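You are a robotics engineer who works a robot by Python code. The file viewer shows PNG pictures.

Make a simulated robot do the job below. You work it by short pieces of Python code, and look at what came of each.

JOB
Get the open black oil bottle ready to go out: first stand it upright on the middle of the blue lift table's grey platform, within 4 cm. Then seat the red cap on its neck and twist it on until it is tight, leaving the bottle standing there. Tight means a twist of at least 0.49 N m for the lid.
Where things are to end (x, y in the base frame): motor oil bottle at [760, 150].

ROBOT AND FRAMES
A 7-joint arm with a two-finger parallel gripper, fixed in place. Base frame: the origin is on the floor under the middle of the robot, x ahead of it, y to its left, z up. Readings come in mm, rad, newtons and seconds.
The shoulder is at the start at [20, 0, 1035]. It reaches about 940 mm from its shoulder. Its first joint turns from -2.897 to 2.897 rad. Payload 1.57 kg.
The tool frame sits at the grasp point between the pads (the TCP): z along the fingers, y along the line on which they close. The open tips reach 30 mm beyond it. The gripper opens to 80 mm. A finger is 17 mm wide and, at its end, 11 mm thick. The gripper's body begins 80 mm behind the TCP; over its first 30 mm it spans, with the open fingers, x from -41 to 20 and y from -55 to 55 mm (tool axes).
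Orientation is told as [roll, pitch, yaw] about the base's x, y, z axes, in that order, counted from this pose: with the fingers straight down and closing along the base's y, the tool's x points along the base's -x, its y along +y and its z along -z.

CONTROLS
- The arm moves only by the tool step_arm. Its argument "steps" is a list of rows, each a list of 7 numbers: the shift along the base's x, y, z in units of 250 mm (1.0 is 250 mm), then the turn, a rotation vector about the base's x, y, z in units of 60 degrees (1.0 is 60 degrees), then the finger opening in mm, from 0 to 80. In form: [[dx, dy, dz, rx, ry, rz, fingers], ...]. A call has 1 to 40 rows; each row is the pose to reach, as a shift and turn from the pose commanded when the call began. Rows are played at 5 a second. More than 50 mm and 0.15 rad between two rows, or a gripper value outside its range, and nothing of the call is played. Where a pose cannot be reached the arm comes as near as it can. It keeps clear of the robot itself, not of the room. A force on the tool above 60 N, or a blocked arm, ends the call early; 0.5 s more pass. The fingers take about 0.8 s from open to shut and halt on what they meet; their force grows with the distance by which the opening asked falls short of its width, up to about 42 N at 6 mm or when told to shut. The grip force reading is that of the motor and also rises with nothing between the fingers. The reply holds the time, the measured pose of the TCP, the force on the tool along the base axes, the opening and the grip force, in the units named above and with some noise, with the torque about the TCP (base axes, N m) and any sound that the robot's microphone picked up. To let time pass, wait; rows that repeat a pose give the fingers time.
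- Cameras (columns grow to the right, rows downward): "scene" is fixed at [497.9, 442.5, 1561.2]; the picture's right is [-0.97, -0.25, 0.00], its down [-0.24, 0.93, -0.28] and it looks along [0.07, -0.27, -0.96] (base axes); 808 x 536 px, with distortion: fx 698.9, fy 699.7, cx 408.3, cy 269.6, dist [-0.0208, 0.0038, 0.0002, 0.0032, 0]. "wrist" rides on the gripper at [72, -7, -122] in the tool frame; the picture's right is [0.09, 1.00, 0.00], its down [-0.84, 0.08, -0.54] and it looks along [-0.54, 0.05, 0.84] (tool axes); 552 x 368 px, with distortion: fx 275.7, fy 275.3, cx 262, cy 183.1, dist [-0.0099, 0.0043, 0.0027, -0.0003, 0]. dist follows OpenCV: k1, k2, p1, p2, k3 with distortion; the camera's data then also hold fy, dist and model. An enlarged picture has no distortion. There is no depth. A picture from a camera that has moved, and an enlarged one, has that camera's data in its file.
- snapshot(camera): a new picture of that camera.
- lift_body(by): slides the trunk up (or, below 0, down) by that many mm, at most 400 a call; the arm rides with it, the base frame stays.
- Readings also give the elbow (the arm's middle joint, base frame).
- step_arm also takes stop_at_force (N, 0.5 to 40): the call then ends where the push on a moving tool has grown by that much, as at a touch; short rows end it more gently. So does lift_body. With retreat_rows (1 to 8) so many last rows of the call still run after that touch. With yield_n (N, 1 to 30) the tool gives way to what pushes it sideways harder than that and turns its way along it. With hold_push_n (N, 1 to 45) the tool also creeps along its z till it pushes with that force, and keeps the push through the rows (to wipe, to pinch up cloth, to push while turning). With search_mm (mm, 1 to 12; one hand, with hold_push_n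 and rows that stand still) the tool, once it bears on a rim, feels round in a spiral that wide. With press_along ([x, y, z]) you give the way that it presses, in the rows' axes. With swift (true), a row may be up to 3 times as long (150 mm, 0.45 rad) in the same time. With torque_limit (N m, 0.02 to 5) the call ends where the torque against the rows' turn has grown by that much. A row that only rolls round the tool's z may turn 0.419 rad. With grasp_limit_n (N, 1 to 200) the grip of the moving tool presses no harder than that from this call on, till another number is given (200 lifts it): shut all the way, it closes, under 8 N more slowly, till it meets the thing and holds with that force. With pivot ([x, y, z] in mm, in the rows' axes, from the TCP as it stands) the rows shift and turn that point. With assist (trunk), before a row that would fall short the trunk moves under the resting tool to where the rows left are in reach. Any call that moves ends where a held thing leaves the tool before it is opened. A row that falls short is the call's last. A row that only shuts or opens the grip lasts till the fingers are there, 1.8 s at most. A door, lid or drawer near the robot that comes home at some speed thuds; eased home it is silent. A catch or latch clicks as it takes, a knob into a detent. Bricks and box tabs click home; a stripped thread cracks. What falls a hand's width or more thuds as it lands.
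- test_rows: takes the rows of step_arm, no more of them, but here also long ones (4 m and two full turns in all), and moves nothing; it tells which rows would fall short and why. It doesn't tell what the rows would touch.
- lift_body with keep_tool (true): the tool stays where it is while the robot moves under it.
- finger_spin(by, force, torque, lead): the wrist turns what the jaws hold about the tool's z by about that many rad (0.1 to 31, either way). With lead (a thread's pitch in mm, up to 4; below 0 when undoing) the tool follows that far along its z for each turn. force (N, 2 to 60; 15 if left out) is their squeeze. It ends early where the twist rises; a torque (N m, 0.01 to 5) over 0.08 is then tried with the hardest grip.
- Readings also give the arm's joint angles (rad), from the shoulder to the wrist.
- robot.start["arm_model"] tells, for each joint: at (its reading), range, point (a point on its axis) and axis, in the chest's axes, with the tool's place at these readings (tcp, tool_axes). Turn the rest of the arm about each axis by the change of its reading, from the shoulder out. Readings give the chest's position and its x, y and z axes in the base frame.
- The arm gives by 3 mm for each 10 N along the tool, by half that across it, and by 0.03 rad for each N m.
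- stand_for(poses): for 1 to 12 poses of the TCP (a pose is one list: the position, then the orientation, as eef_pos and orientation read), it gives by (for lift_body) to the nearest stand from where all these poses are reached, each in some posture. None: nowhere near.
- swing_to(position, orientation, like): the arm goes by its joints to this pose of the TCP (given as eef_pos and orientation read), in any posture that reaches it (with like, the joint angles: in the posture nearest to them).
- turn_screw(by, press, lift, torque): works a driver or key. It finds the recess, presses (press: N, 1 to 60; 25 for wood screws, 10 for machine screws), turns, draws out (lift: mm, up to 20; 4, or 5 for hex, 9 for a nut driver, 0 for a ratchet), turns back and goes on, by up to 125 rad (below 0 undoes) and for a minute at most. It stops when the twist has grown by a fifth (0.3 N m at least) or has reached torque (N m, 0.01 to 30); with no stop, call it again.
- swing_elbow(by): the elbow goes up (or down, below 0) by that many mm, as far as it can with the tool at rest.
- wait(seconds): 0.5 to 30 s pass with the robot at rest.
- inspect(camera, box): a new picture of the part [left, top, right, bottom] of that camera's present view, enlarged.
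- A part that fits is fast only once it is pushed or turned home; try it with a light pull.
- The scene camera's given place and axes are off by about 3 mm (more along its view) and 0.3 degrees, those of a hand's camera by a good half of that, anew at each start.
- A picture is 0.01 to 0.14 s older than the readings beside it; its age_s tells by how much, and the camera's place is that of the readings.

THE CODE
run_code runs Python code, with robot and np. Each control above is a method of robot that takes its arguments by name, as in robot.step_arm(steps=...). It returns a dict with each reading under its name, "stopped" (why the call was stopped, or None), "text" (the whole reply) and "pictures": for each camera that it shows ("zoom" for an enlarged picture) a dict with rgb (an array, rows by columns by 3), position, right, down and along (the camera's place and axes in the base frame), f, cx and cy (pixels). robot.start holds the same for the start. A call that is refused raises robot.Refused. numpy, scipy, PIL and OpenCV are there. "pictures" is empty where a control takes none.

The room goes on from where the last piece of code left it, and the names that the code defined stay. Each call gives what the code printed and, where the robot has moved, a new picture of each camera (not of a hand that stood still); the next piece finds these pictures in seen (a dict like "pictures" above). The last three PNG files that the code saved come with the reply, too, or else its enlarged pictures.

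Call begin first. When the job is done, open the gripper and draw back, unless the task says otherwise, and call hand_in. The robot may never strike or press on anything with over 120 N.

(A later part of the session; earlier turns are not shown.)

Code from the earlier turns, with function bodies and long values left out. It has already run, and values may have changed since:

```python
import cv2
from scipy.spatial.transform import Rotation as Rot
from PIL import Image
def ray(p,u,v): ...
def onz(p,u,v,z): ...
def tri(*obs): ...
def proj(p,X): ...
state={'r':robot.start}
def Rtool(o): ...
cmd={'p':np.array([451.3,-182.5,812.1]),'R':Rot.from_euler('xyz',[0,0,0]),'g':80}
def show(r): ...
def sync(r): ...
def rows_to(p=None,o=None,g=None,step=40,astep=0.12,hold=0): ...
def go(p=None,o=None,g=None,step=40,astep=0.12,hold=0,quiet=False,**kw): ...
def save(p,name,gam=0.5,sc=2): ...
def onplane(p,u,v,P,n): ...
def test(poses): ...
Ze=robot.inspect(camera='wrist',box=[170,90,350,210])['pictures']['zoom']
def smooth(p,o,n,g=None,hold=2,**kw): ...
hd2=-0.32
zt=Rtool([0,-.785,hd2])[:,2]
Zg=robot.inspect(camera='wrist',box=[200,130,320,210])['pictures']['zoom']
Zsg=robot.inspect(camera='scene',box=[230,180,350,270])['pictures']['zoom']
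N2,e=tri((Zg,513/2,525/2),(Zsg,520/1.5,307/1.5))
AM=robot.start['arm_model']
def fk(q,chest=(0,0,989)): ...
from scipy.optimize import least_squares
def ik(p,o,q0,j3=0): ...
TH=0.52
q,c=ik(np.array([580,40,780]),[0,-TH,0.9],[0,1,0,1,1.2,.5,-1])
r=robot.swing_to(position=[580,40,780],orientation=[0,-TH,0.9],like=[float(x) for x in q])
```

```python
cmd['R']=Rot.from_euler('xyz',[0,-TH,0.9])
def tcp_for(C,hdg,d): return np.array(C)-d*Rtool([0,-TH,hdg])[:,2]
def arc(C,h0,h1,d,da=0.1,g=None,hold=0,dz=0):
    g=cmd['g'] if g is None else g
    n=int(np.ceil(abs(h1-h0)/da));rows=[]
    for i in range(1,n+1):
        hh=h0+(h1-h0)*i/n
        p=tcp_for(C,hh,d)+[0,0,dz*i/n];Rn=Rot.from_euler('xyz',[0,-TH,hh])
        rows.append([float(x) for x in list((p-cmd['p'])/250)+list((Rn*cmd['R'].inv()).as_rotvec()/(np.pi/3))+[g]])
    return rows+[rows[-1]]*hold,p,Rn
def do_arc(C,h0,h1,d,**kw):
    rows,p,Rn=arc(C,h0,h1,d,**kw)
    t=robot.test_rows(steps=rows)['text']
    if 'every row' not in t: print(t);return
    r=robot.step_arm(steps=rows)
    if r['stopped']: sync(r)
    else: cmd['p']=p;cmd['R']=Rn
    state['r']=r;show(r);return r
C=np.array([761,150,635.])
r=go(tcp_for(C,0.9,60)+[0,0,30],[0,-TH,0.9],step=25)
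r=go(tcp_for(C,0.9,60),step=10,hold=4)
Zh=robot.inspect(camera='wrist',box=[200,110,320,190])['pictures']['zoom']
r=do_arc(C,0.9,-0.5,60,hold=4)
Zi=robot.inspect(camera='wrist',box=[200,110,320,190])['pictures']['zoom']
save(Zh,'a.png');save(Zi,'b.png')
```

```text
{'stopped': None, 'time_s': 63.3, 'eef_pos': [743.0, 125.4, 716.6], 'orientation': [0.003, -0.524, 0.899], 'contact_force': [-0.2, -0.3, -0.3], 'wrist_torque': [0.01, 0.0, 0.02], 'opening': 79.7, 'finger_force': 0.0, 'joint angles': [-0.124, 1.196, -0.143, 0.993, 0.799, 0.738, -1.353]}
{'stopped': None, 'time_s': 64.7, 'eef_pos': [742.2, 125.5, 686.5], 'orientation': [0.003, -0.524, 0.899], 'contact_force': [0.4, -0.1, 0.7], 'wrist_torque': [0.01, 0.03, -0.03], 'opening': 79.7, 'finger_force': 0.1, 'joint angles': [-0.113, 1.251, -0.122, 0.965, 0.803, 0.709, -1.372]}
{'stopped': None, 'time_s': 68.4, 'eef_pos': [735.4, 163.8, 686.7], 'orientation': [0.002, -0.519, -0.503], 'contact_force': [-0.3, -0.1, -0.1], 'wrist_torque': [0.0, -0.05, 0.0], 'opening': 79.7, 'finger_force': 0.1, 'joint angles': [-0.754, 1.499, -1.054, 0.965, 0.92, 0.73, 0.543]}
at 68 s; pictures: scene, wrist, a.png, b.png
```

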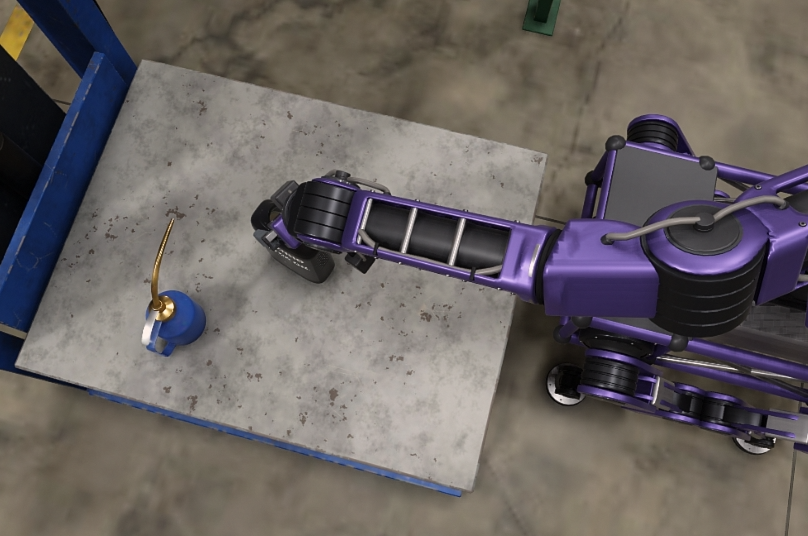

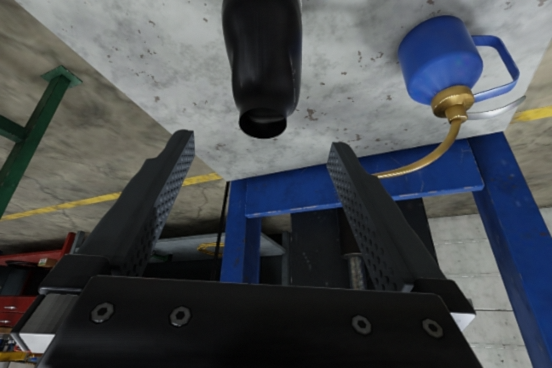

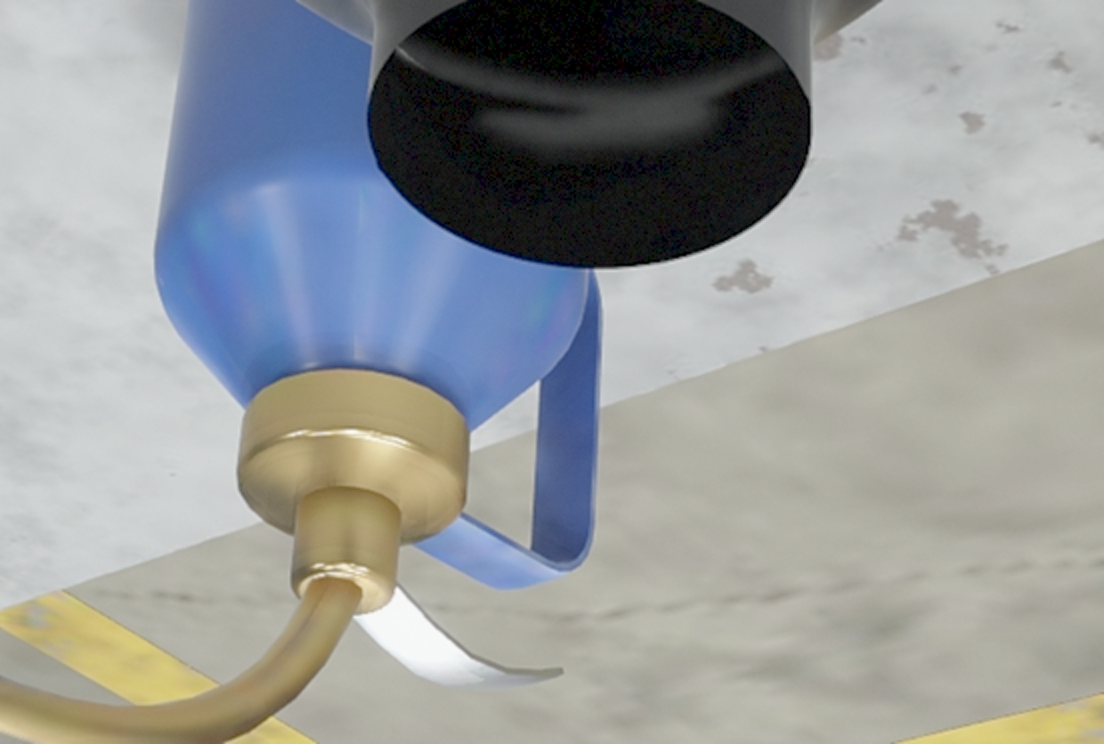

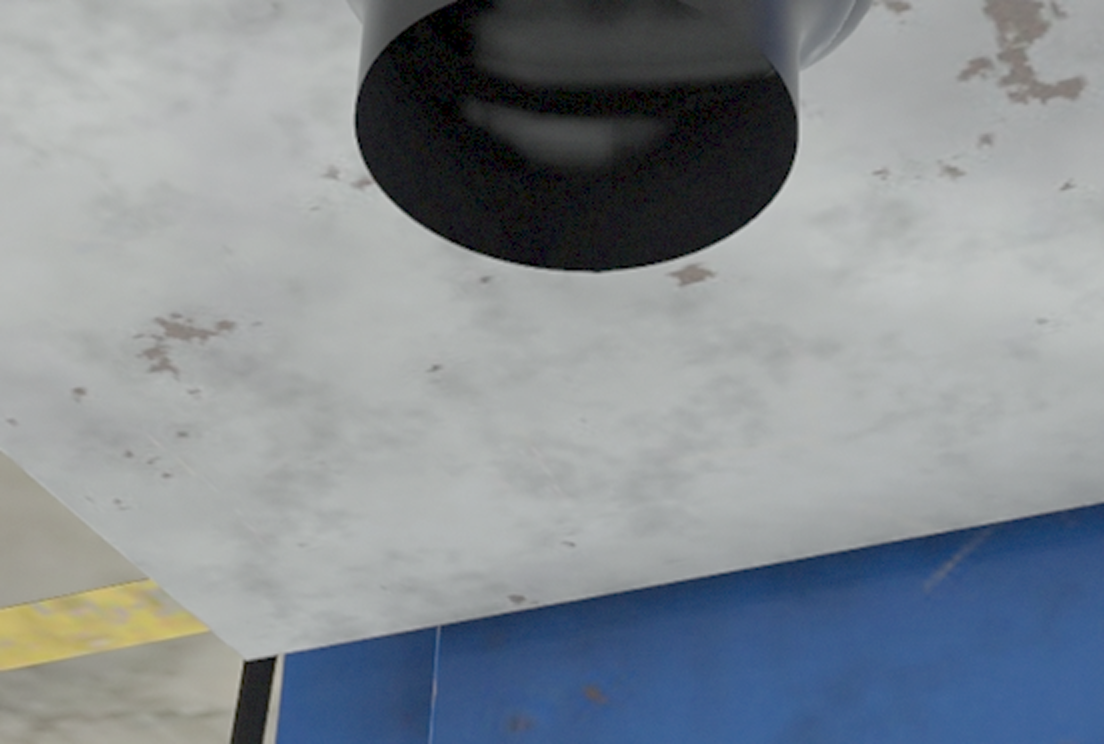

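```python
def rim_pts(Z,c0,angs,thr=35):
    g=cv2.GaussianBlur(cv2.cvtColor(Z['rgb'],cv2.COLOR_RGB2GRAY).astype(np.float32),(0,0),0.8)
    from scipy.ndimage import map_coordinates
    P=[]
    for a in angs:
        rr=np.arange(55,135,0.25);u=c0[0]+rr*np.cos(a);v=c0[1]+rr*np.sin(a)
        s=map_coordinates(g,[v,u],order=1);k=np.argmax(np.gradient(s))
        P.append((u[k],v[k]))
    return P
angs=np.radians(np.arange(8,175,6))
Ph=rim_pts(Zh,(295,60),angs);Pi=rim_pts(Zi,(288,61),angs)
def fitc(obs,x0):
    def f(x):
        return np.concatenate([[np.linalg.norm(onz(Z,u,v,x[2])[:2]-x[:2])-x[3] for u,v in P] for Z,P in obs])
    s=least_squares(f,x0,loss='soft_l1',f_scale=0.2);return s.x.round(2),np.std(f(s.x)).round(2)
print(fitc([(Zh,Ph),(Zi,Pi)],[760,150,630,17]))
for Z,P in [(Zh,Ph),(Zi,Pi)]:
    f=lambda x:[np.linalg.norm(onz(Z,u,v,630.3)[:2]-x[:2])-x[2] for u,v in P]
    print(least_squares(f,[760,150,17],loss='soft_l1',f_scale=0.2).x)
r=do_arc(C,-0.5,0.9,60)
r=go(cmd['p']+[-40,-40,40],step=30)
r=go([570,15,700],step=35)
CP=np.array([598.5,51.5,430])
r=go(tcp_for(CP,0.9,110),step=25,hold=3)
Zj=robot.inspect(camera='wrist',box=[200,50,320,170])['pictures']['zoom']
```

```text
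(array([759.01, 151.23, 631.97,  16.11]), np.float64(0.7))
[760.76437424 152.01820131  17.18359613]
[759.35913159 150.27011124  16.98981756]
{'stopped': None, 'time_s': 72.4, 'eef_pos': [742.3, 126.7, 687.4], 'orientation': [-0.002, -0.523, 0.9], 'contact_force': [-0.6, 0.6, 0.6], 'wrist_torque': [0.03, 0.0, 0.0], 'opening': 79.7, 'finger_force': 0.1, 'joint angles': [-0.154, 1.269, -0.201, 0.963, 0.901, 0.719, -1.412]}
{'stopped': None, 'time_s': 73.5, 'eef_pos': [701.6, 86.2, 725.9], 'orientation': [-0.002, -0.523, 0.9], 'contact_force': [-0.5, 0.7, -0.5], 'wrist_torque': [0.0, 0.0, 0.07], 'opening': 79.7, 'finger_force': 0.1, 'joint angles': [-0.084, 1.066, -0.147, 1.265, 0.925, 0.663, -1.573]}
{'stopped': None, 'time_s': 74.9, 'eef_pos': [570.6, 15.3, 698.4], 'orientation': [-0.006, -0.524, 0.901], 'contact_force': [0.2, 0.2, -0.6], 'wrist_torque': [-0.01, 0.02, -0.01], 'opening': 79.7, 'finger_force': 0.0, 'joint angles': [0.195, 0.874, 0.059, 1.817, 1.182, 0.438, -2.15]}
{'stopped': None, 'time_s': 77.0, 'eef_pos': [562.3, 11.3, 525.3], 'orientation': [-0.005, -0.523, 0.901], 'contact_force': [-0.1, 0.7, -0.3], 'wrist_torque': [-0.02, 0.01, 0.02], 'opening': 79.7, 'finger_force': 0.0, 'joint angles': [0.361, 1.326, 0.248, 1.587, 1.395, 0.25, -2.588]}
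at 77 s; pictures: scene, wrist, 136_zoom.png
```

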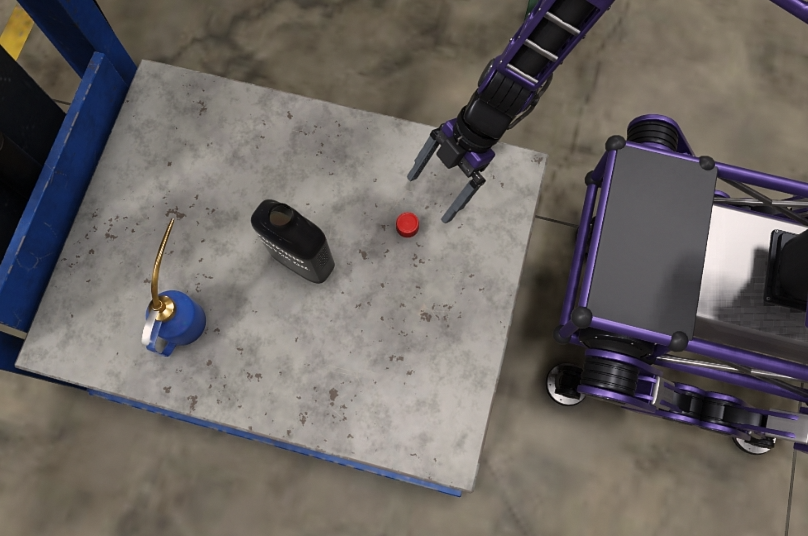

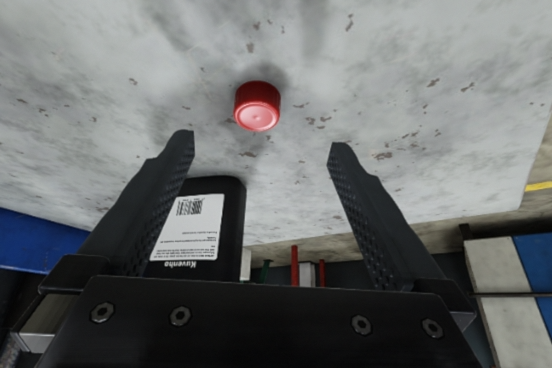

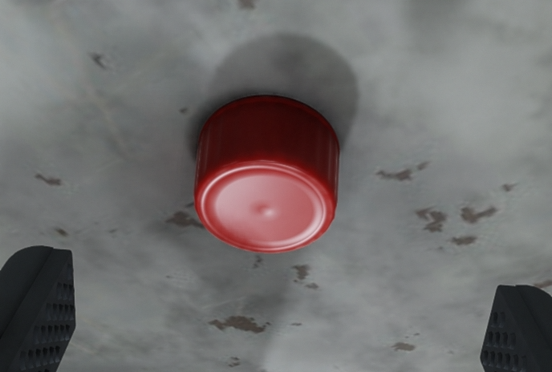

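```python
r=go(tcp_for(CP,0.75,60),[0,-TH,0.75],step=12,hold=4)
Zk=robot.inspect(camera='wrist',box=[190,70,330,190])['pictures']['zoom']
Zsk=robot.inspect(camera='scene',box=[370,195,450,255])['pictures']['zoom']
def redmask(Z):
    a=Z['rgb'].astype(float);m=((a[...,0]-a[...,1]>0.22*a[...,0])&(a[...,0]-a[...,2]>0.18*a[...,0])&(a[...,0]>25)).astype(np.uint8)
    m=cv2.morphologyEx(m,cv2.MORPH_OPEN,np.ones((5,5),np.uint8))
    cs,_=cv2.findContours(m,cv2.RETR_EXTERNAL,cv2.CHAIN_APPROX_NONE);c=max(cs,key=cv2.contourArea)
    return c[:,0].astype(float)
dirs=np.array([[np.cos(a),np.sin(a)] for a in np.radians(np.arange(0,360,10))])
def cyl(x):
    a=np.radians(np.arange(0,360,4));cs=np.c_[np.cos(a),np.sin(a)]
    return np.vstack([np.c_[x[0]+r_*cs[:,0],x[1]+r_*cs[:,1],np.full(len(a),z_)] for r_,z_ in [(x[4],x[2]),(x[4]-0.4,x[3]-1.2),(x[4]-1.5,x[3])]])
def fitcap(Zs_,x0):
    sup=[(redmask(Z)@dirs.T).max(0) for Z in Zs_]
    f=lambda x:np.concatenate([(proj(Z,cyl(x))@dirs.T).max(0)-s for Z,s in zip(Zs_,sup)])
    s=least_squares(f,x0,loss='soft_l1');return s.x.round(2),np.std(f(s.x)).round(2)
print(fitcap([Zj,Zk],[598,51,419,439,19]))
print(fitcap([Zj,Zk,Ze],[598,51,419,439,19]))
```

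```text
{'stopped': None, 'time_s': 78.9, 'eef_pos': [576.5, 31.1, 481.4], 'orientation': [-0.001, -0.521, 0.75], 'contact_force': [1.2, 0.2, -0.7], 'wrist_torque': [-0.02, 0.01, -0.01], 'opening': 79.7, 'finger_force': 0.0, 'joint angles': [0.314, 1.454, 0.276, 1.487, 1.876, 0.185, -2.927]}
(array([599.79,  49.97, 420.35, 441.89,  19.77]), np.float64(0.64))
(array([600.11,  50.37, 419.78, 441.46,  19.8 ]), np.float64(0.77))
at 79 s; pictures: scene, wrist, 139_zoom.png, 140_zoom.png
```

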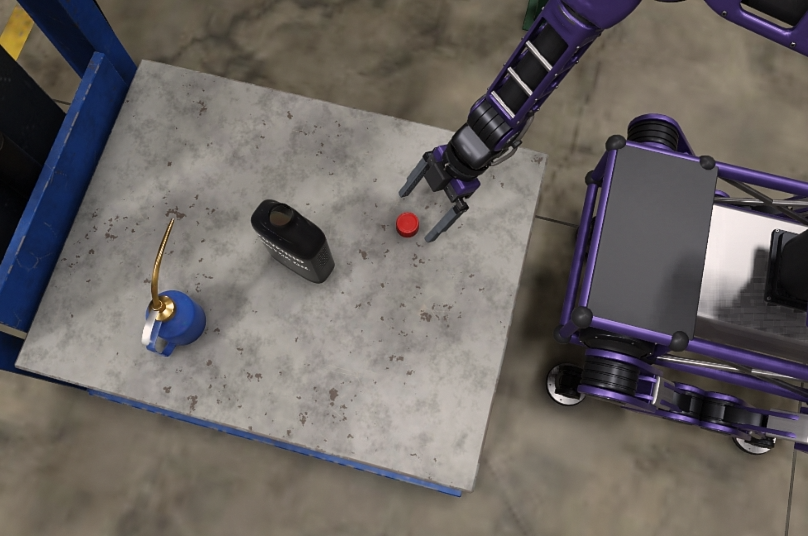

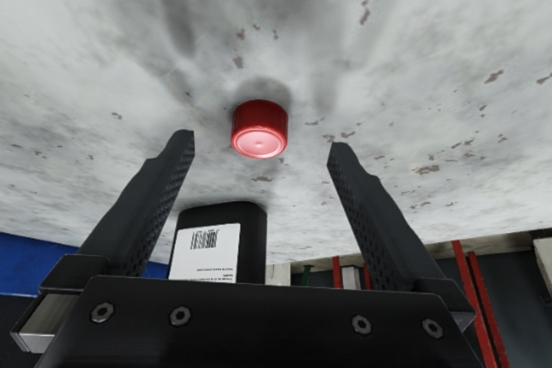

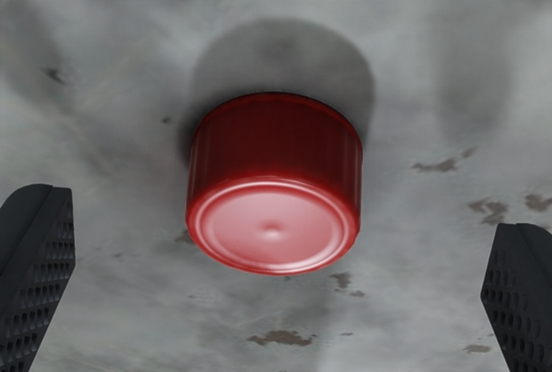

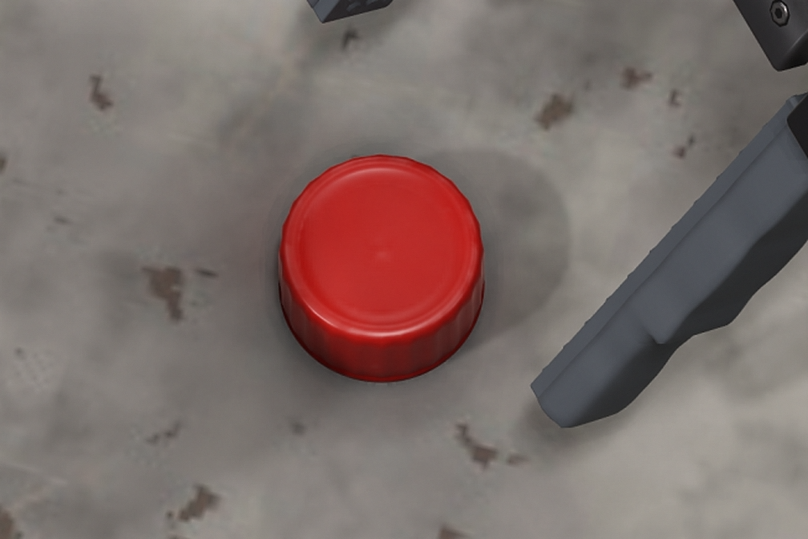

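```python
r=state['r'];P0=np.array(r['eef_pos']);Rt=Rtool(r['orientation'])
for (u,v),y in [((72,188),-40),((75,263),-40),((20,371),-40),((498,224),40),((481,297),40),((508,371),40)]:
    X=onplane(Zk,u,v,P0+Rt[:,1]*y,Rt[:,1]);print((Rt.T@(X-P0)).round(1))
CP=np.array([600,50.2,430.])
for hh in (0.75,0.9,1.05):
    print(hh,test([(tcp_for(CP,hh,d),[0,-TH,hh]) for d in (60,45,30,20)]), ik(tcp_for(CP,hh,22),[0,-TH,hh],r['joint angles'],j3=0.28),ik(tcp_for(CP,hh,22),[0,-TH,hh],r['joint angles'],j3=0))
```

```text
[  9.  -40.   26.9]
[ -6.4 -40.   26.6]
[ -4.3 -40.  -13.9]
[ 9.5 40.  26.3]
[-5.9 40.  25.5]
[-6.8 40.   0.7]
0.75 every row is in reach (array([ 0.28,  1.55,  0.28,  1.35,  1.68,  0.17, -2.72]), np.float64(0.0)) (array([ 0.07,  1.52,  0.  ,  1.35,  1.82,  0.38, -2.58]), np.float64(0.0))
0.9 every row is in reach (array([ 0.29,  1.57,  0.28,  1.28,  1.11,  0.23, -2.3 ]), np.float64(0.0)) (array([ 0.09,  1.54, -0.  ,  1.28,  1.53,  0.43, -2.45]), np.float64(0.0))
1.05 every row is in reach (array([ 0.29,  1.59,  0.28,  1.21,  0.78,  0.33, -2.11]), np.float64(0.0)) (array([ 0.11,  1.56, -0.  ,  1.21,  1.29,  0.49, -2.36]), np.float64(0.0))
at 79 s; pictures: scene, wrist
```

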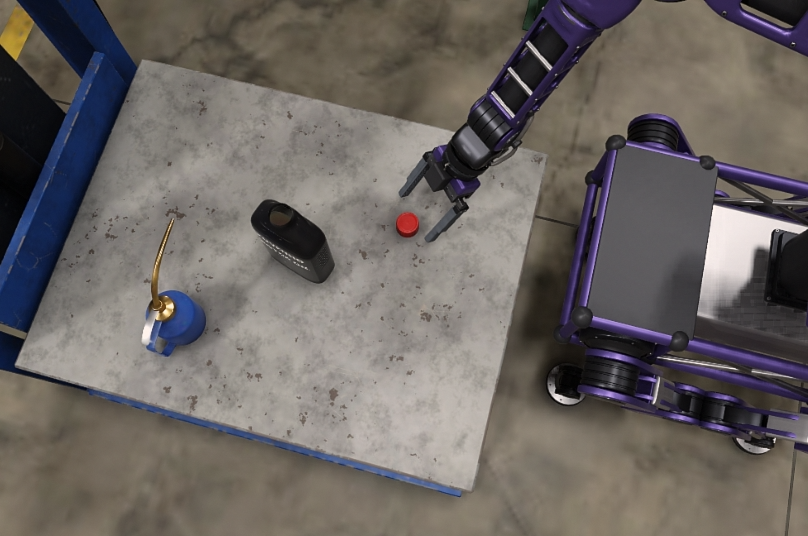

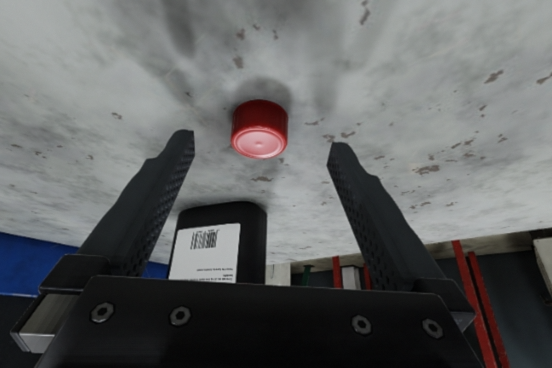

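```python
CP=np.array([600.3,50.5,434.]);D=19.6
r=go(tcp_for(CP,0.95,50),[0,-TH,0.95],g=62,step=10,astep=0.07,hold=2)
r=go(tcp_for(CP,0.95,D+5),step=5,stop_at_force=3,hold=2)
print(np.array(r['eef_pos'])-cmd['p'])
if not r['stopped']:
    r=go(tcp_for(CP,0.95,D),step=2,stop_at_force=3,hold=3)
    print(np.array(r['eef_pos'])-cmd['p'],r.get('mean force'))
Zl=robot.inspect(camera='wrist',box=[170,100,350,220])['pictures']['zoom']
Zsl=robot.inspect(camera='scene',box=[360,180,460,255])['pictures']['zoom']
```

```text
{'stopped': None, 'time_s': 80.0, 'eef_pos': [586.1, 29.7, 476.1], 'orientation': [-0.001, -0.52, 0.949], 'contact_force': [-1.1, -0.4, -0.5], 'wrist_torque': [-0.03, -0.04, 0.02], 'opening': 62.0, 'finger_force': 0.1, 'joint angles': [0.244, 1.45, 0.169, 1.388, 1.269, 0.326, -2.409]}
{'stopped': None, 'time_s': 82.6, 'eef_pos': [592.8, 40.7, 454.6], 'orientation': [-0.002, -0.519, 0.947], 'contact_force': [-0.5, 0.2, 0.0], 'wrist_torque': [-0.02, -0.04, 0.0], 'opening': 62.0, 'finger_force': 0.1, 'joint angles': [0.211, 1.518, 0.159, 1.3, 1.251, 0.332, -2.368]}
[-0.38994137  0.1425822  -0.74835182]
{'stopped': "stopped in row 5: the force on the tool changed by as much as was asked; the commanded pose now lies on the row's line, as far along as the tool got", 'time_s': 84.2, 'eef_pos': [594.5, 41.9, 450.9], 'orientation': [-0.002, -0.519, 0.947], 'contact_force': [-0.6, 0.3, -0.4], 'wrist_torque': [0.0, 0.0, 0.01], 'opening': 62.0, 'finger_force': 0.0, 'joint angles': [0.206, 1.531, 0.155, 1.283, 1.248, 0.335, -2.358]}
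[0. 0. 0.] [-0.67, -0.72, 2.02]
at 84 s; pictures: scene, wrist, 149_zoom.png, 150_zoom.png
```

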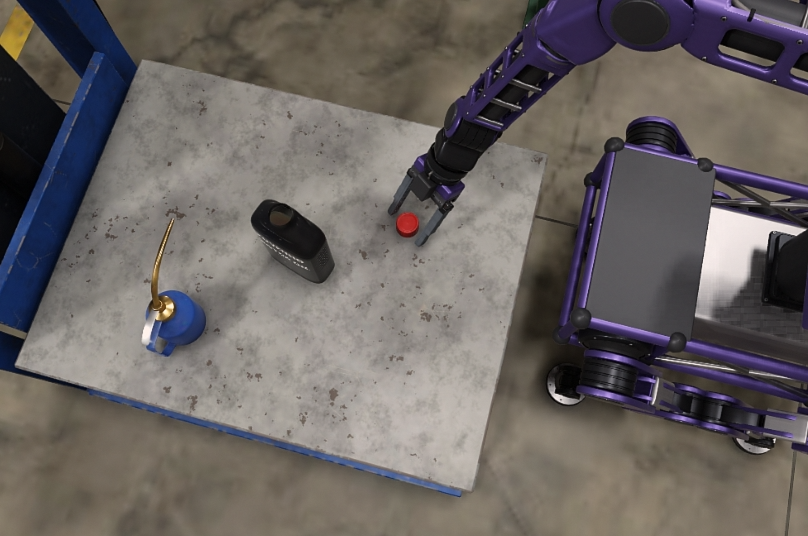

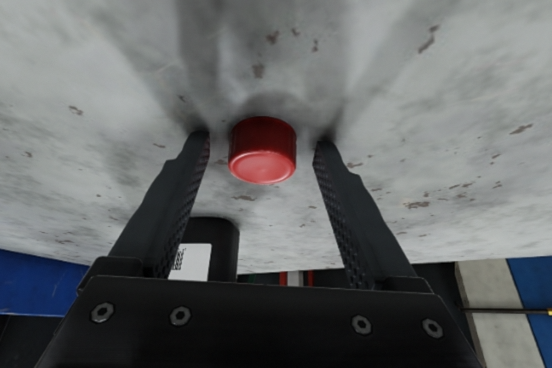

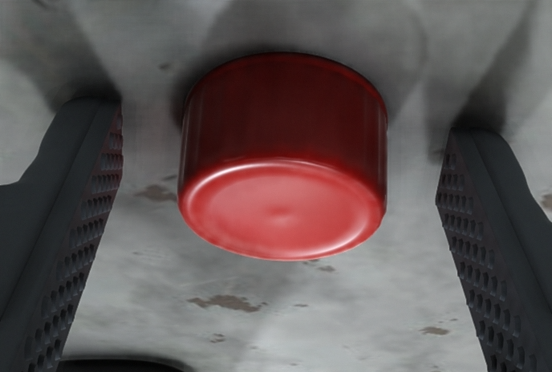

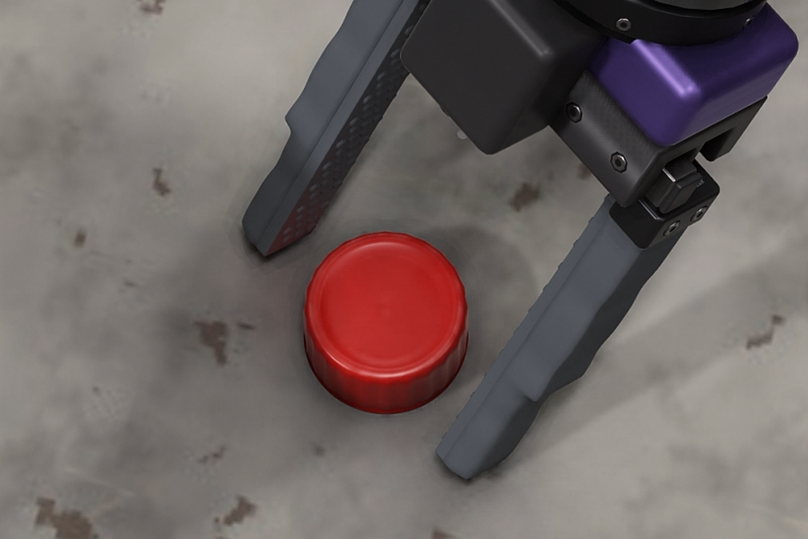

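```python
def fitcap1(Z,x0,z0=None,H=21.6,R=19.8):
    sup=(redmask(Z)@dirs.T).max(0)
    if z0 is None: mk=lambda x:[x[0],x[1],x[2],x[2]+H,R]
    else: mk=lambda x:[x[0],x[1],z0,z0+H,R]
    f=lambda x:(proj(Z,cyl(mk(x)))@dirs.T).max(0)-sup
    s=least_squares(f,x0,loss='soft_l1');return s.x.round(2),np.std(f(s.x)).round(2)
print(fitcap1(Zl,[600,50,420]),fitcap1(Zl,[600,50],420))
hh=0.95;hv=np.array([np.cos(hh),np.sin(hh),0])
r=go(cmd['p']+[0,0,2.0]+hv*1.2,[0,-TH,0.95],hold=3)
r=go(g=46,hold=1)
r=go(g=0,hold=5,grasp_limit_n=15);print(r.get('mean force'))
r=go(g=0,hold=4,grasp_limit_n=200);print(r.get('mean force'))
rg=r
Zm=robot.inspect(camera='wrist',box=[190,100,340,200])['pictures']['zoom']
Zsm=robot.inspect(camera='scene',box=[360,180,460,255])['pictures']['zoom']
```

```text
(array([601.01,  51.52, 418.39]), np.float64(0.77)) (array([599.86,  49.97]), np.float64(1.27))
{'stopped': None, 'time_s': 85.0, 'eef_pos': [594.3, 42.4, 450.9], 'orientation': [-0.001, -0.519, 0.947], 'contact_force': [0.5, -0.8, 2.6], 'wrist_torque': [0.03, 0.03, -0.01], 'opening': 62.1, 'finger_force': 0.0, 'joint angles': [0.204, 1.531, 0.155, 1.283, 1.248, 0.335, -2.358]}
{'stopped': None, 'time_s': 86.0, 'eef_pos': [594.9, 41.9, 450.6], 'orientation': [-0.001, -0.52, 0.947], 'contact_force': [0.4, -0.5, 2.9], 'wrist_torque': [-0.01, 0.0, 0.04], 'opening': 45.9, 'finger_force': 0.5, 'joint angles': [0.204, 1.532, 0.154, 1.279, 1.244, 0.34, -2.353]}
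{'stopped': None, 'time_s': 88.0, 'eef_pos': [594.8, 41.9, 450.6], 'orientation': [0.001, -0.524, 0.948], 'contact_force': [0.7, -1.3, 2.6], 'wrist_torque': [0.01, 0.0, -0.01], 'opening': 38.9, 'finger_force': 12.2, 'joint angles': [0.206, 1.532, 0.155, 1.279, 1.246, 0.34, -2.358]}
[-0.22, -0.18, 3.19]
{'stopped': None, 'time_s': 89.1, 'eef_pos': [594.8, 41.8, 450.6], 'orientation': [0.0, -0.525, 0.947], 'contact_force': [0.9, -0.4, 3.7], 'wrist_torque': [0.01, 0.0, 0.01], 'opening': 38.6, 'finger_force': 40.6, 'joint angles': [0.208, 1.534, 0.157, 1.279, 1.246, 0.34, -2.36]}
[-0.31, -0.35, 3.14]
at 89 s; pictures: scene, wrist, 156_zoom.png, 157_zoom.png
```

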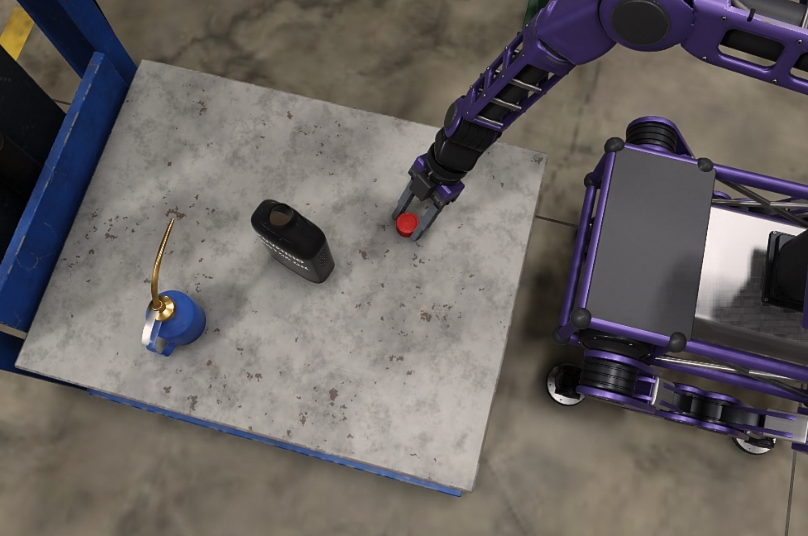

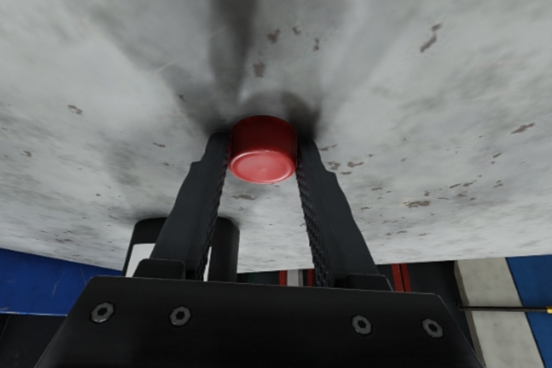

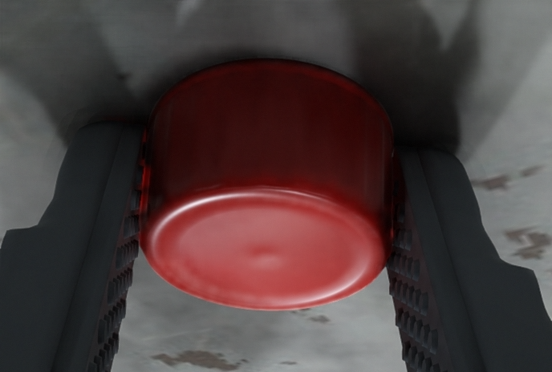

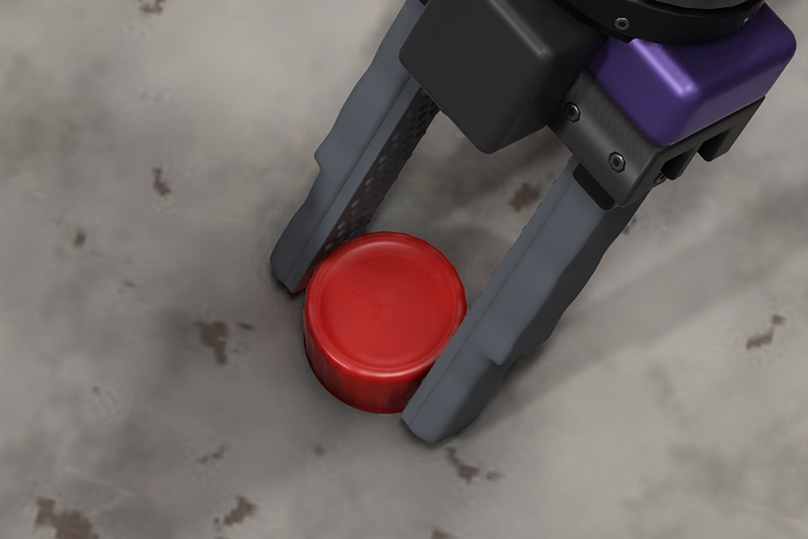

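```python
P0=np.array(rg['eef_pos']);Rg=Rtool(rg['orientation'])
fm=fitcap1(Zm,[600,50,420]);print(fm,fitcap1(Zm,[600,50],420))
cb=fm[0];print('cap bottom centre in tool',Rg.T@(cb-P0))
r=go(cmd['p']+[0,0,20],step=4,hold=2)
print(np.array(r['eef_pos'])-cmd['p'],r.get('mean force'))
Zn=robot.inspect(camera='wrist',box=[190,100,340,200])['pictures']['zoom']
print(np.abs((redmask(Zn)@dirs.T).max(0)-(redmask(Zm)@dirs.T).max(0)).round(0))
r=smooth([610,55,700],[0,-TH,0.95],14,hold=0)
r=smooth([753.5,143,700],[0,-TH,0.92],12,hold=4)
print(np.array(r['eef_pos'])-cmd['p'],r.get('mean force'))
Zo=robot.inspect(camera='wrist',box=[190,60,340,200])['pictures']['zoom']
```

```text
(array([599.76,  52.81, 419.67]), np.float64(1.34)) (array([599.54,  52.42]), np.float64(1.33))
cap bottom centre in tool [ 5.2625428   2.40530175 32.69566893]
{'stopped': None, 'time_s': 90.6, 'eef_pos': [594.9, 42.0, 469.2], 'orientation': [0.001, -0.523, 0.948], 'contact_force': [-0.1, 0.0, -0.7], 'wrist_torque': [-0.01, 0.01, -0.03], 'opening': 38.6, 'finger_force': 40.8, 'joint angles': [0.215, 1.478, 0.166, 1.337, 1.243, 0.332, -2.356]}
[-0.29801971 -0.87609861 -3.7       ] [-0.27, 0.24, 0.05]
[10.  2.  2.  1.  0.  0.  0.  0.  1.  0.  0.  0.  1.  0.  0.  0.  2.  3.
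  4.  2.  5. 19. 35. 48. 60. 66. 67. 61. 77. 85. 87. 83. 71. 56. 38. 17.]
{'stopped': None, 'time_s': 93.7, 'eef_pos': [608.4, 55.5, 696.5], 'orientation': [0.0, -0.523, 0.949], 'contact_force': [-0.1, -0.7, 0.0], 'wrist_torque': [-0.04, 0.02, 0.01], 'opening': 38.6, 'finger_force': 40.9, 'joint angles': [0.068, 0.927, 0.0, 1.662, 1.072, 0.506, -1.965]}
{'stopped': None, 'time_s': 97.0, 'eef_pos': [752.6, 142.9, 698.3], 'orientation': [0.001, -0.525, 0.923], 'contact_force': [0.0, -0.3, -0.7], 'wrist_torque': [0.01, 0.04, -0.02], 'opening': 38.6, 'finger_force': 40.9, 'joint angles': [-0.173, 1.283, -0.222, 0.881, 0.876, 0.78, -1.356]}
[-0.9 -0.1 -1.7] [-0.14, -0.21, -0.3]
at 97 s; pictures: scene, wrist, 160_zoom.png, 165_zoom.png
```

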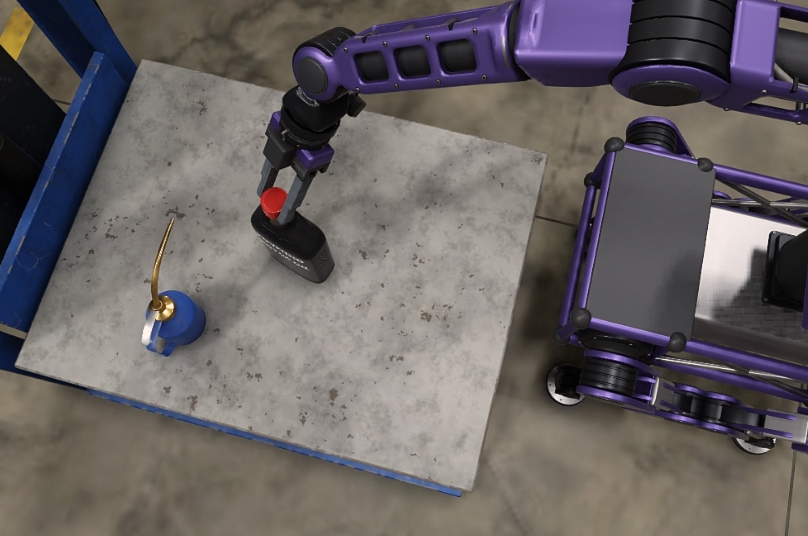

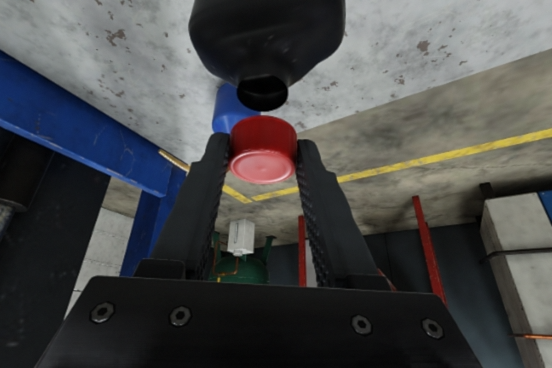

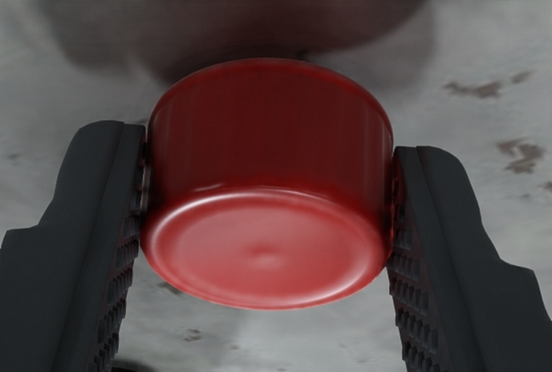

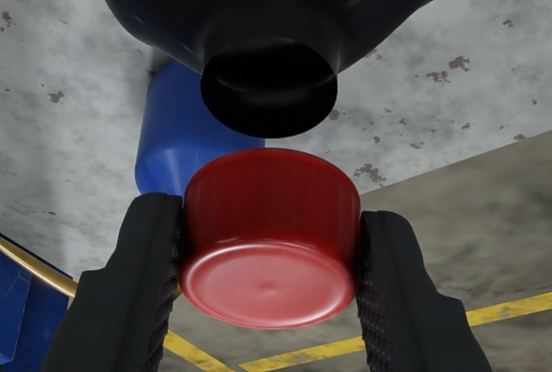

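```python
from scipy.ndimage import map_coordinates
def neck_fit(Z,c,angs,z=630.3,R=17.1,w=14):
    g=cv2.GaussianBlur(Z['rgb'].astype(np.float32).mean(2),(0,0),0.8)
    x=np.array(c,float)
    for it in range(2):
        P=[];c2=proj(Z,[x[0],x[1],z])[0]
        for a in angs:
            e=proj(Z,[x[0]+R*np.cos(a),x[1]+R*np.sin(a),z])[0];n_=(e-c2)/np.linalg.norm(e-c2)
            tt=np.arange(-w,w,0.25);u=e[0]+tt*n_[0];v=e[1]+tt*n_[1]
            s=map_coordinates(g,[v,u],order=1);k=np.argmax(np.gradient(s));P.append((u[k],v[k]))
        f=lambda y:[np.linalg.norm(onz(Z,u,v,z)[:2]-y[:2])-y[2] for u,v in P]
        s=least_squares(f,[x[0],x[1],R],loss='soft_l1',f_scale=0.2);x=s.x[:2]
    return s.x.round(2),np.std(f(s.x)).round(2)
for i in range(2):
    rr=robot.inspect(camera='wrist',box=[190,60,340,200]);Z=rr['pictures']['zoom']
    zc=r['eef_pos'][2]-30.6
    a=fitcap1(Z,[759,151],zc);b=neck_fit(Z,[760,151],0.92+np.radians(np.arange(-85,86,6)))
    print(a,fitcap1(Z,[759,151,zc]),b,a[0][:2]-b[0][:2])
im=Z['rgb'].copy();im=cv2.resize((255*(im/255.)**0.6).astype(np.uint8),None,fx=2,fy=2,interpolation=cv2.INTER_CUBIC)
for u,v in proj(Z,cyl([*a[0],zc,zc+21.6,19.8])): cv2.circle(im,(int(2*u+.5),int(2*v+.5)),1,(0,255,0),-1)
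for t_ in np.arange(0,6.28,0.1):
    u,v=proj(Z,[b[0][0]+17.1*np.cos(t_),b[0][1]+17.1*np.sin(t_),630.3])[0];cv2.circle(im,(int(2*u+.5),int(2*v+.5)),1,(255,255,0),-1)
Image.fromarray(im).save('a.png')
print(r['eef_pos'],Z['position'],Rtool(r['orientation']).T@(Z['position']-r['eef_pos']))
```

```text
(array([758.4 , 150.66]), np.float64(0.64)) (array([758.64, 151.03, 667.36]), np.float64(0.64)) (array([761.69, 151.08,  17.16]), np.float64(0.08)) [-3.29 -0.42]
(array([758.4 , 150.67]), np.float64(0.65)) (array([758.65, 151.05, 667.35]), np.float64(0.65)) (array([761.7 , 151.09,  17.16]), np.float64(0.08)) [-3.3  -0.42]
[752.6, 142.9, 698.3] [683.5  40.3 766.6] [  72.64494427   -6.6895609  -121.01413904]
at 97 s; pictures: a.png
```

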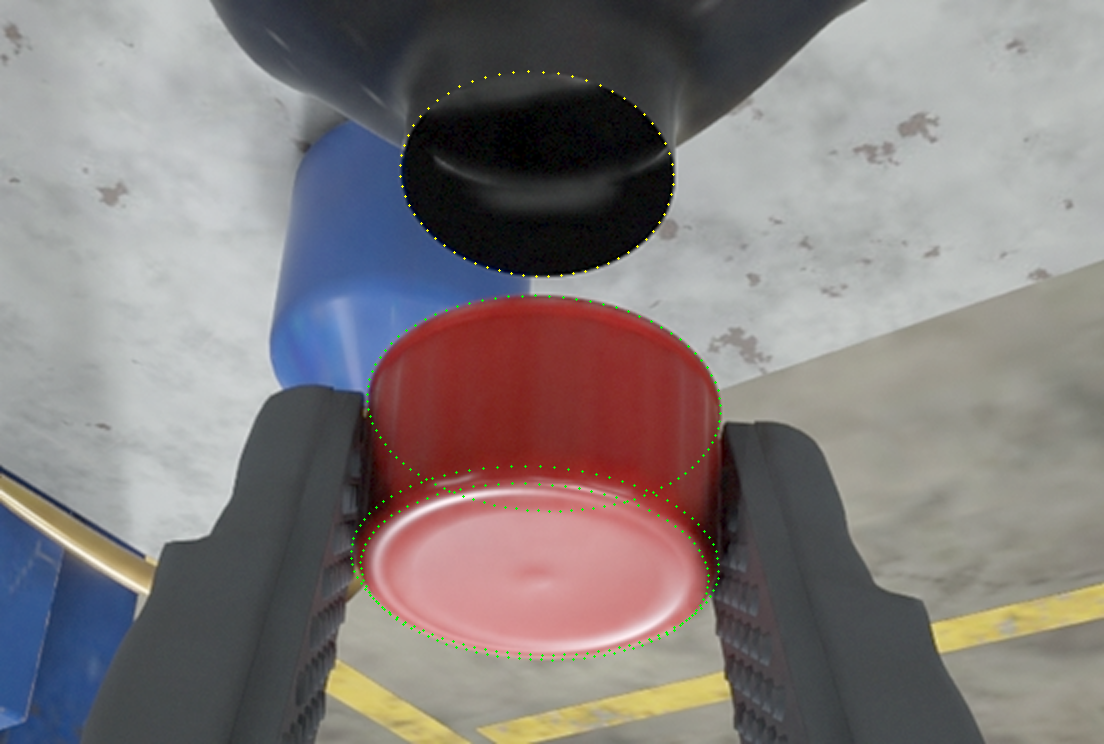

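```python
cmd['p']=cmd['p']+np.array([-0.5,0,-1.5])  # my record of the aim was off by this since the touch
r=go(cmd['p']+[2.6,0.4,-22],step=4,hold=4)
print(np.array(r['eef_pos'])-cmd['p'])
def relview(name='a.png',angs=None):
    Z=robot.inspect(camera='wrist',box=[200,85,330,195])['pictures']['zoom']
    zc=state['r']['eef_pos'][2]-30.6
    a=fitcap1(Z,[759,151],zc)
    im=cv2.resize((255*(Z['rgb']/255.)**0.5).astype(np.uint8),None,fx=2,fy=2,interpolation=cv2.INTER_CUBIC)
    for t_ in np.arange(0,6.28,0.08):
        u,v=proj(Z,[a[0][0]+17.1*np.cos(t_),a[0][1]+17.1*np.sin(t_),630.3])[0];cv2.circle(im,(int(2*u+.5),int(2*v+.5)),1,(255,255,0),-1)
    Image.fromarray(im).save(name);print(a,zc);return Z,a
Z,a=relview()
```

```text
{'stopped': None, 'time_s': 99.1, 'eef_pos': [755.5, 143.3, 673.6], 'orientation': [0.001, -0.525, 0.923], 'contact_force': [0.1, 0.7, -1.3], 'wrist_torque': [0.02, 0.0, -0.03], 'opening': 38.6, 'finger_force': 40.1, 'joint angles': [-0.164, 1.34, -0.215, 0.827, 0.873, 0.773, -1.354]}
[-0.1 -0.1 -2.9]
(array([761.41, 151.72]), np.float64(4.11)) 643.0
at 99 s; pictures: scene, wrist, a.png
```

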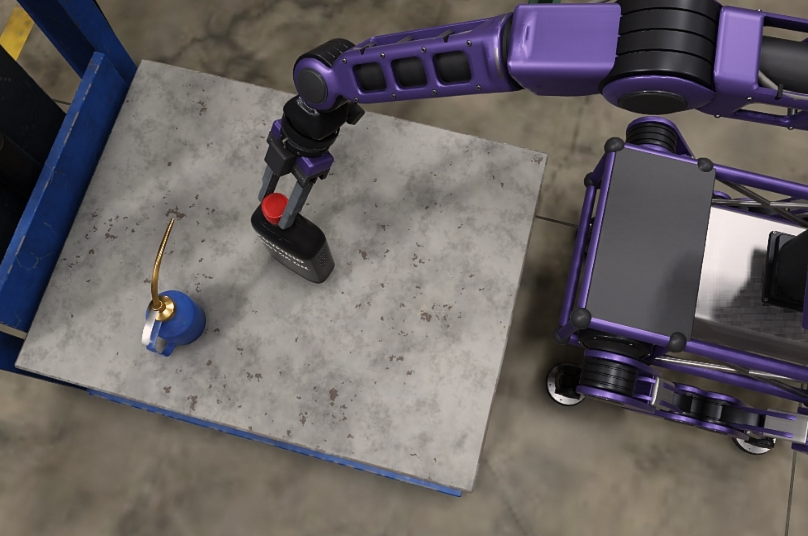

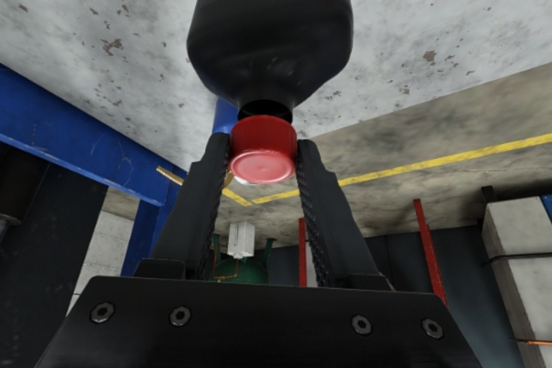

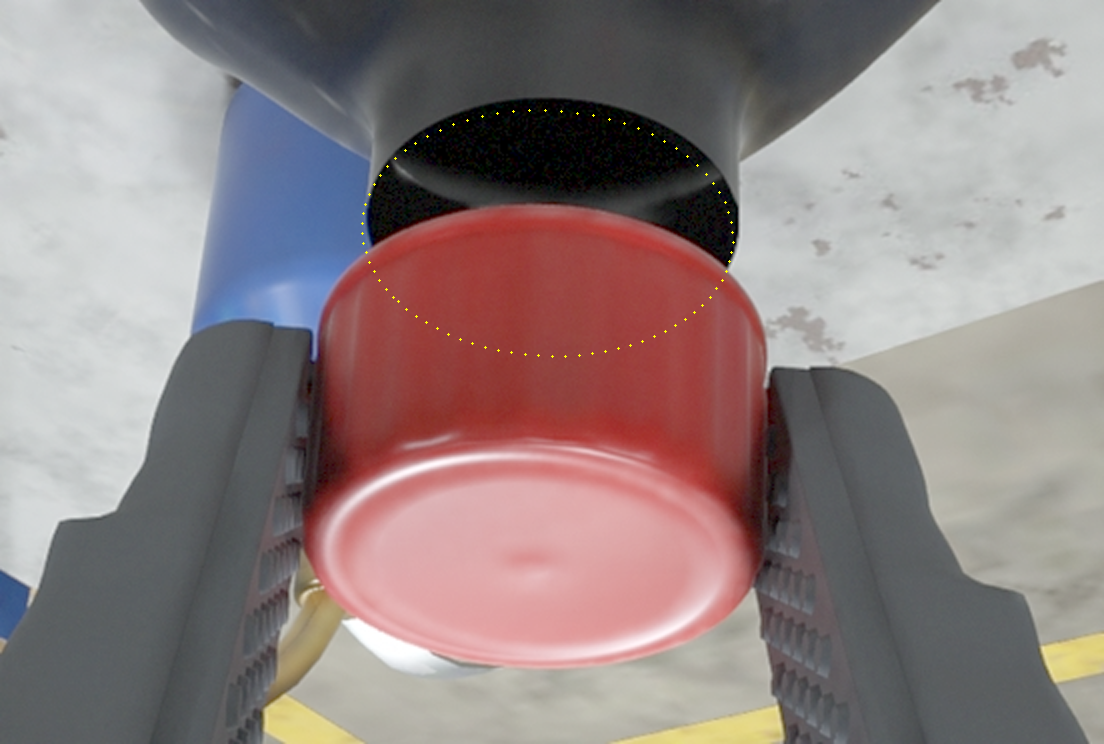

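```python
cmd['p']=cmd['p']+np.array([0,0,-2.3])
r=go(cmd['p']+[-0.8,-0.4,-9],step=3,hold=3,stop_at_force=3)
print(np.array(r['eef_pos'])-cmd['p'])
Z,a=relview('a.png')
r=go(cmd['p']+[0,0,-22],step=1.0,stop_at_force=3)
print(r['text'])
r=robot.wait(seconds=0.6);state['r']=r;print(r['eef_pos'],r['mean force'],r['wrist_torque'])
Z,a=relview('b.png')
```

```text
{'stopped': None, 'time_s': 100.7, 'eef_pos': [755.0, 142.6, 666.2], 'orientation': [0.001, -0.525, 0.923], 'contact_force': [-0.3, 0.3, -0.4], 'wrist_torque': [0.0, -0.03, 0.0], 'opening': 38.6, 'finger_force': 40.9, 'joint angles': [-0.161, 1.358, -0.209, 0.815, 0.874, 0.766, -1.358]}
[ 0.2 -0.4  1. ]
(array([759.49, 150.22]), np.float64(1.22)) 635.6
{'stopped': "stopped in row 10: the force on the tool changed by as much as was asked; the commanded pose now lies on the row's line, as far along as the tool got", 'time_s': 103.2, 'eef_pos': [753.9, 143.6, 657.7], 'orientation': [0.001, -0.523, 0.926], 'contact_force': [0.0, 0.7, 2.5], 'wrist_torque': [-0.06, 0.05, 0.01], 'opening': 38.6, 'finger_force': 41.1, 'joint angles': [-0.161, 1.374, -0.206, 0.806, 0.873, 0.757, -1.36]}
time_s: 103.2
eef_pos: [753.9, 143.6, 657.7]
orientation: [0.001, -0.523, 0.926]
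contact_force: [0.0, 0.7, 2.5]
wrist_torque: [-0.06, 0.05, 0.01]
opening: 38.6
finger_force: 41.1
joint angles: [-0.161, 1.374, -0.206, 0.806, 0.873, 0.757, -1.36]
elbow: [375.4, 48.8, 1018.2]
joints allow a turn about the tool's z of: [4.363, -2.094]
trunk travel left (down, up): [3.0, 118.0]
chest position: [-0.9, 0.6, 982.8]
chest axes: [[1.0, 0.0, 0.0002], [0.0, 1.0, 0.0], [-0.0002, 0.0, 1.0]]
stopped in row 10: the force on the tool changed by as much as was asked; the commanded pose now lies on the row's line, as far along as the tool got
[753.9, 143.5, 657.7] [-0.59, -0.03, 3.69] [-0.07, 0.01, 0.01]
(array([759.35, 150.13]), np.float64(4.15)) 627.1
at 104 s; pictures: scene, wrist, a.png, b.png
```

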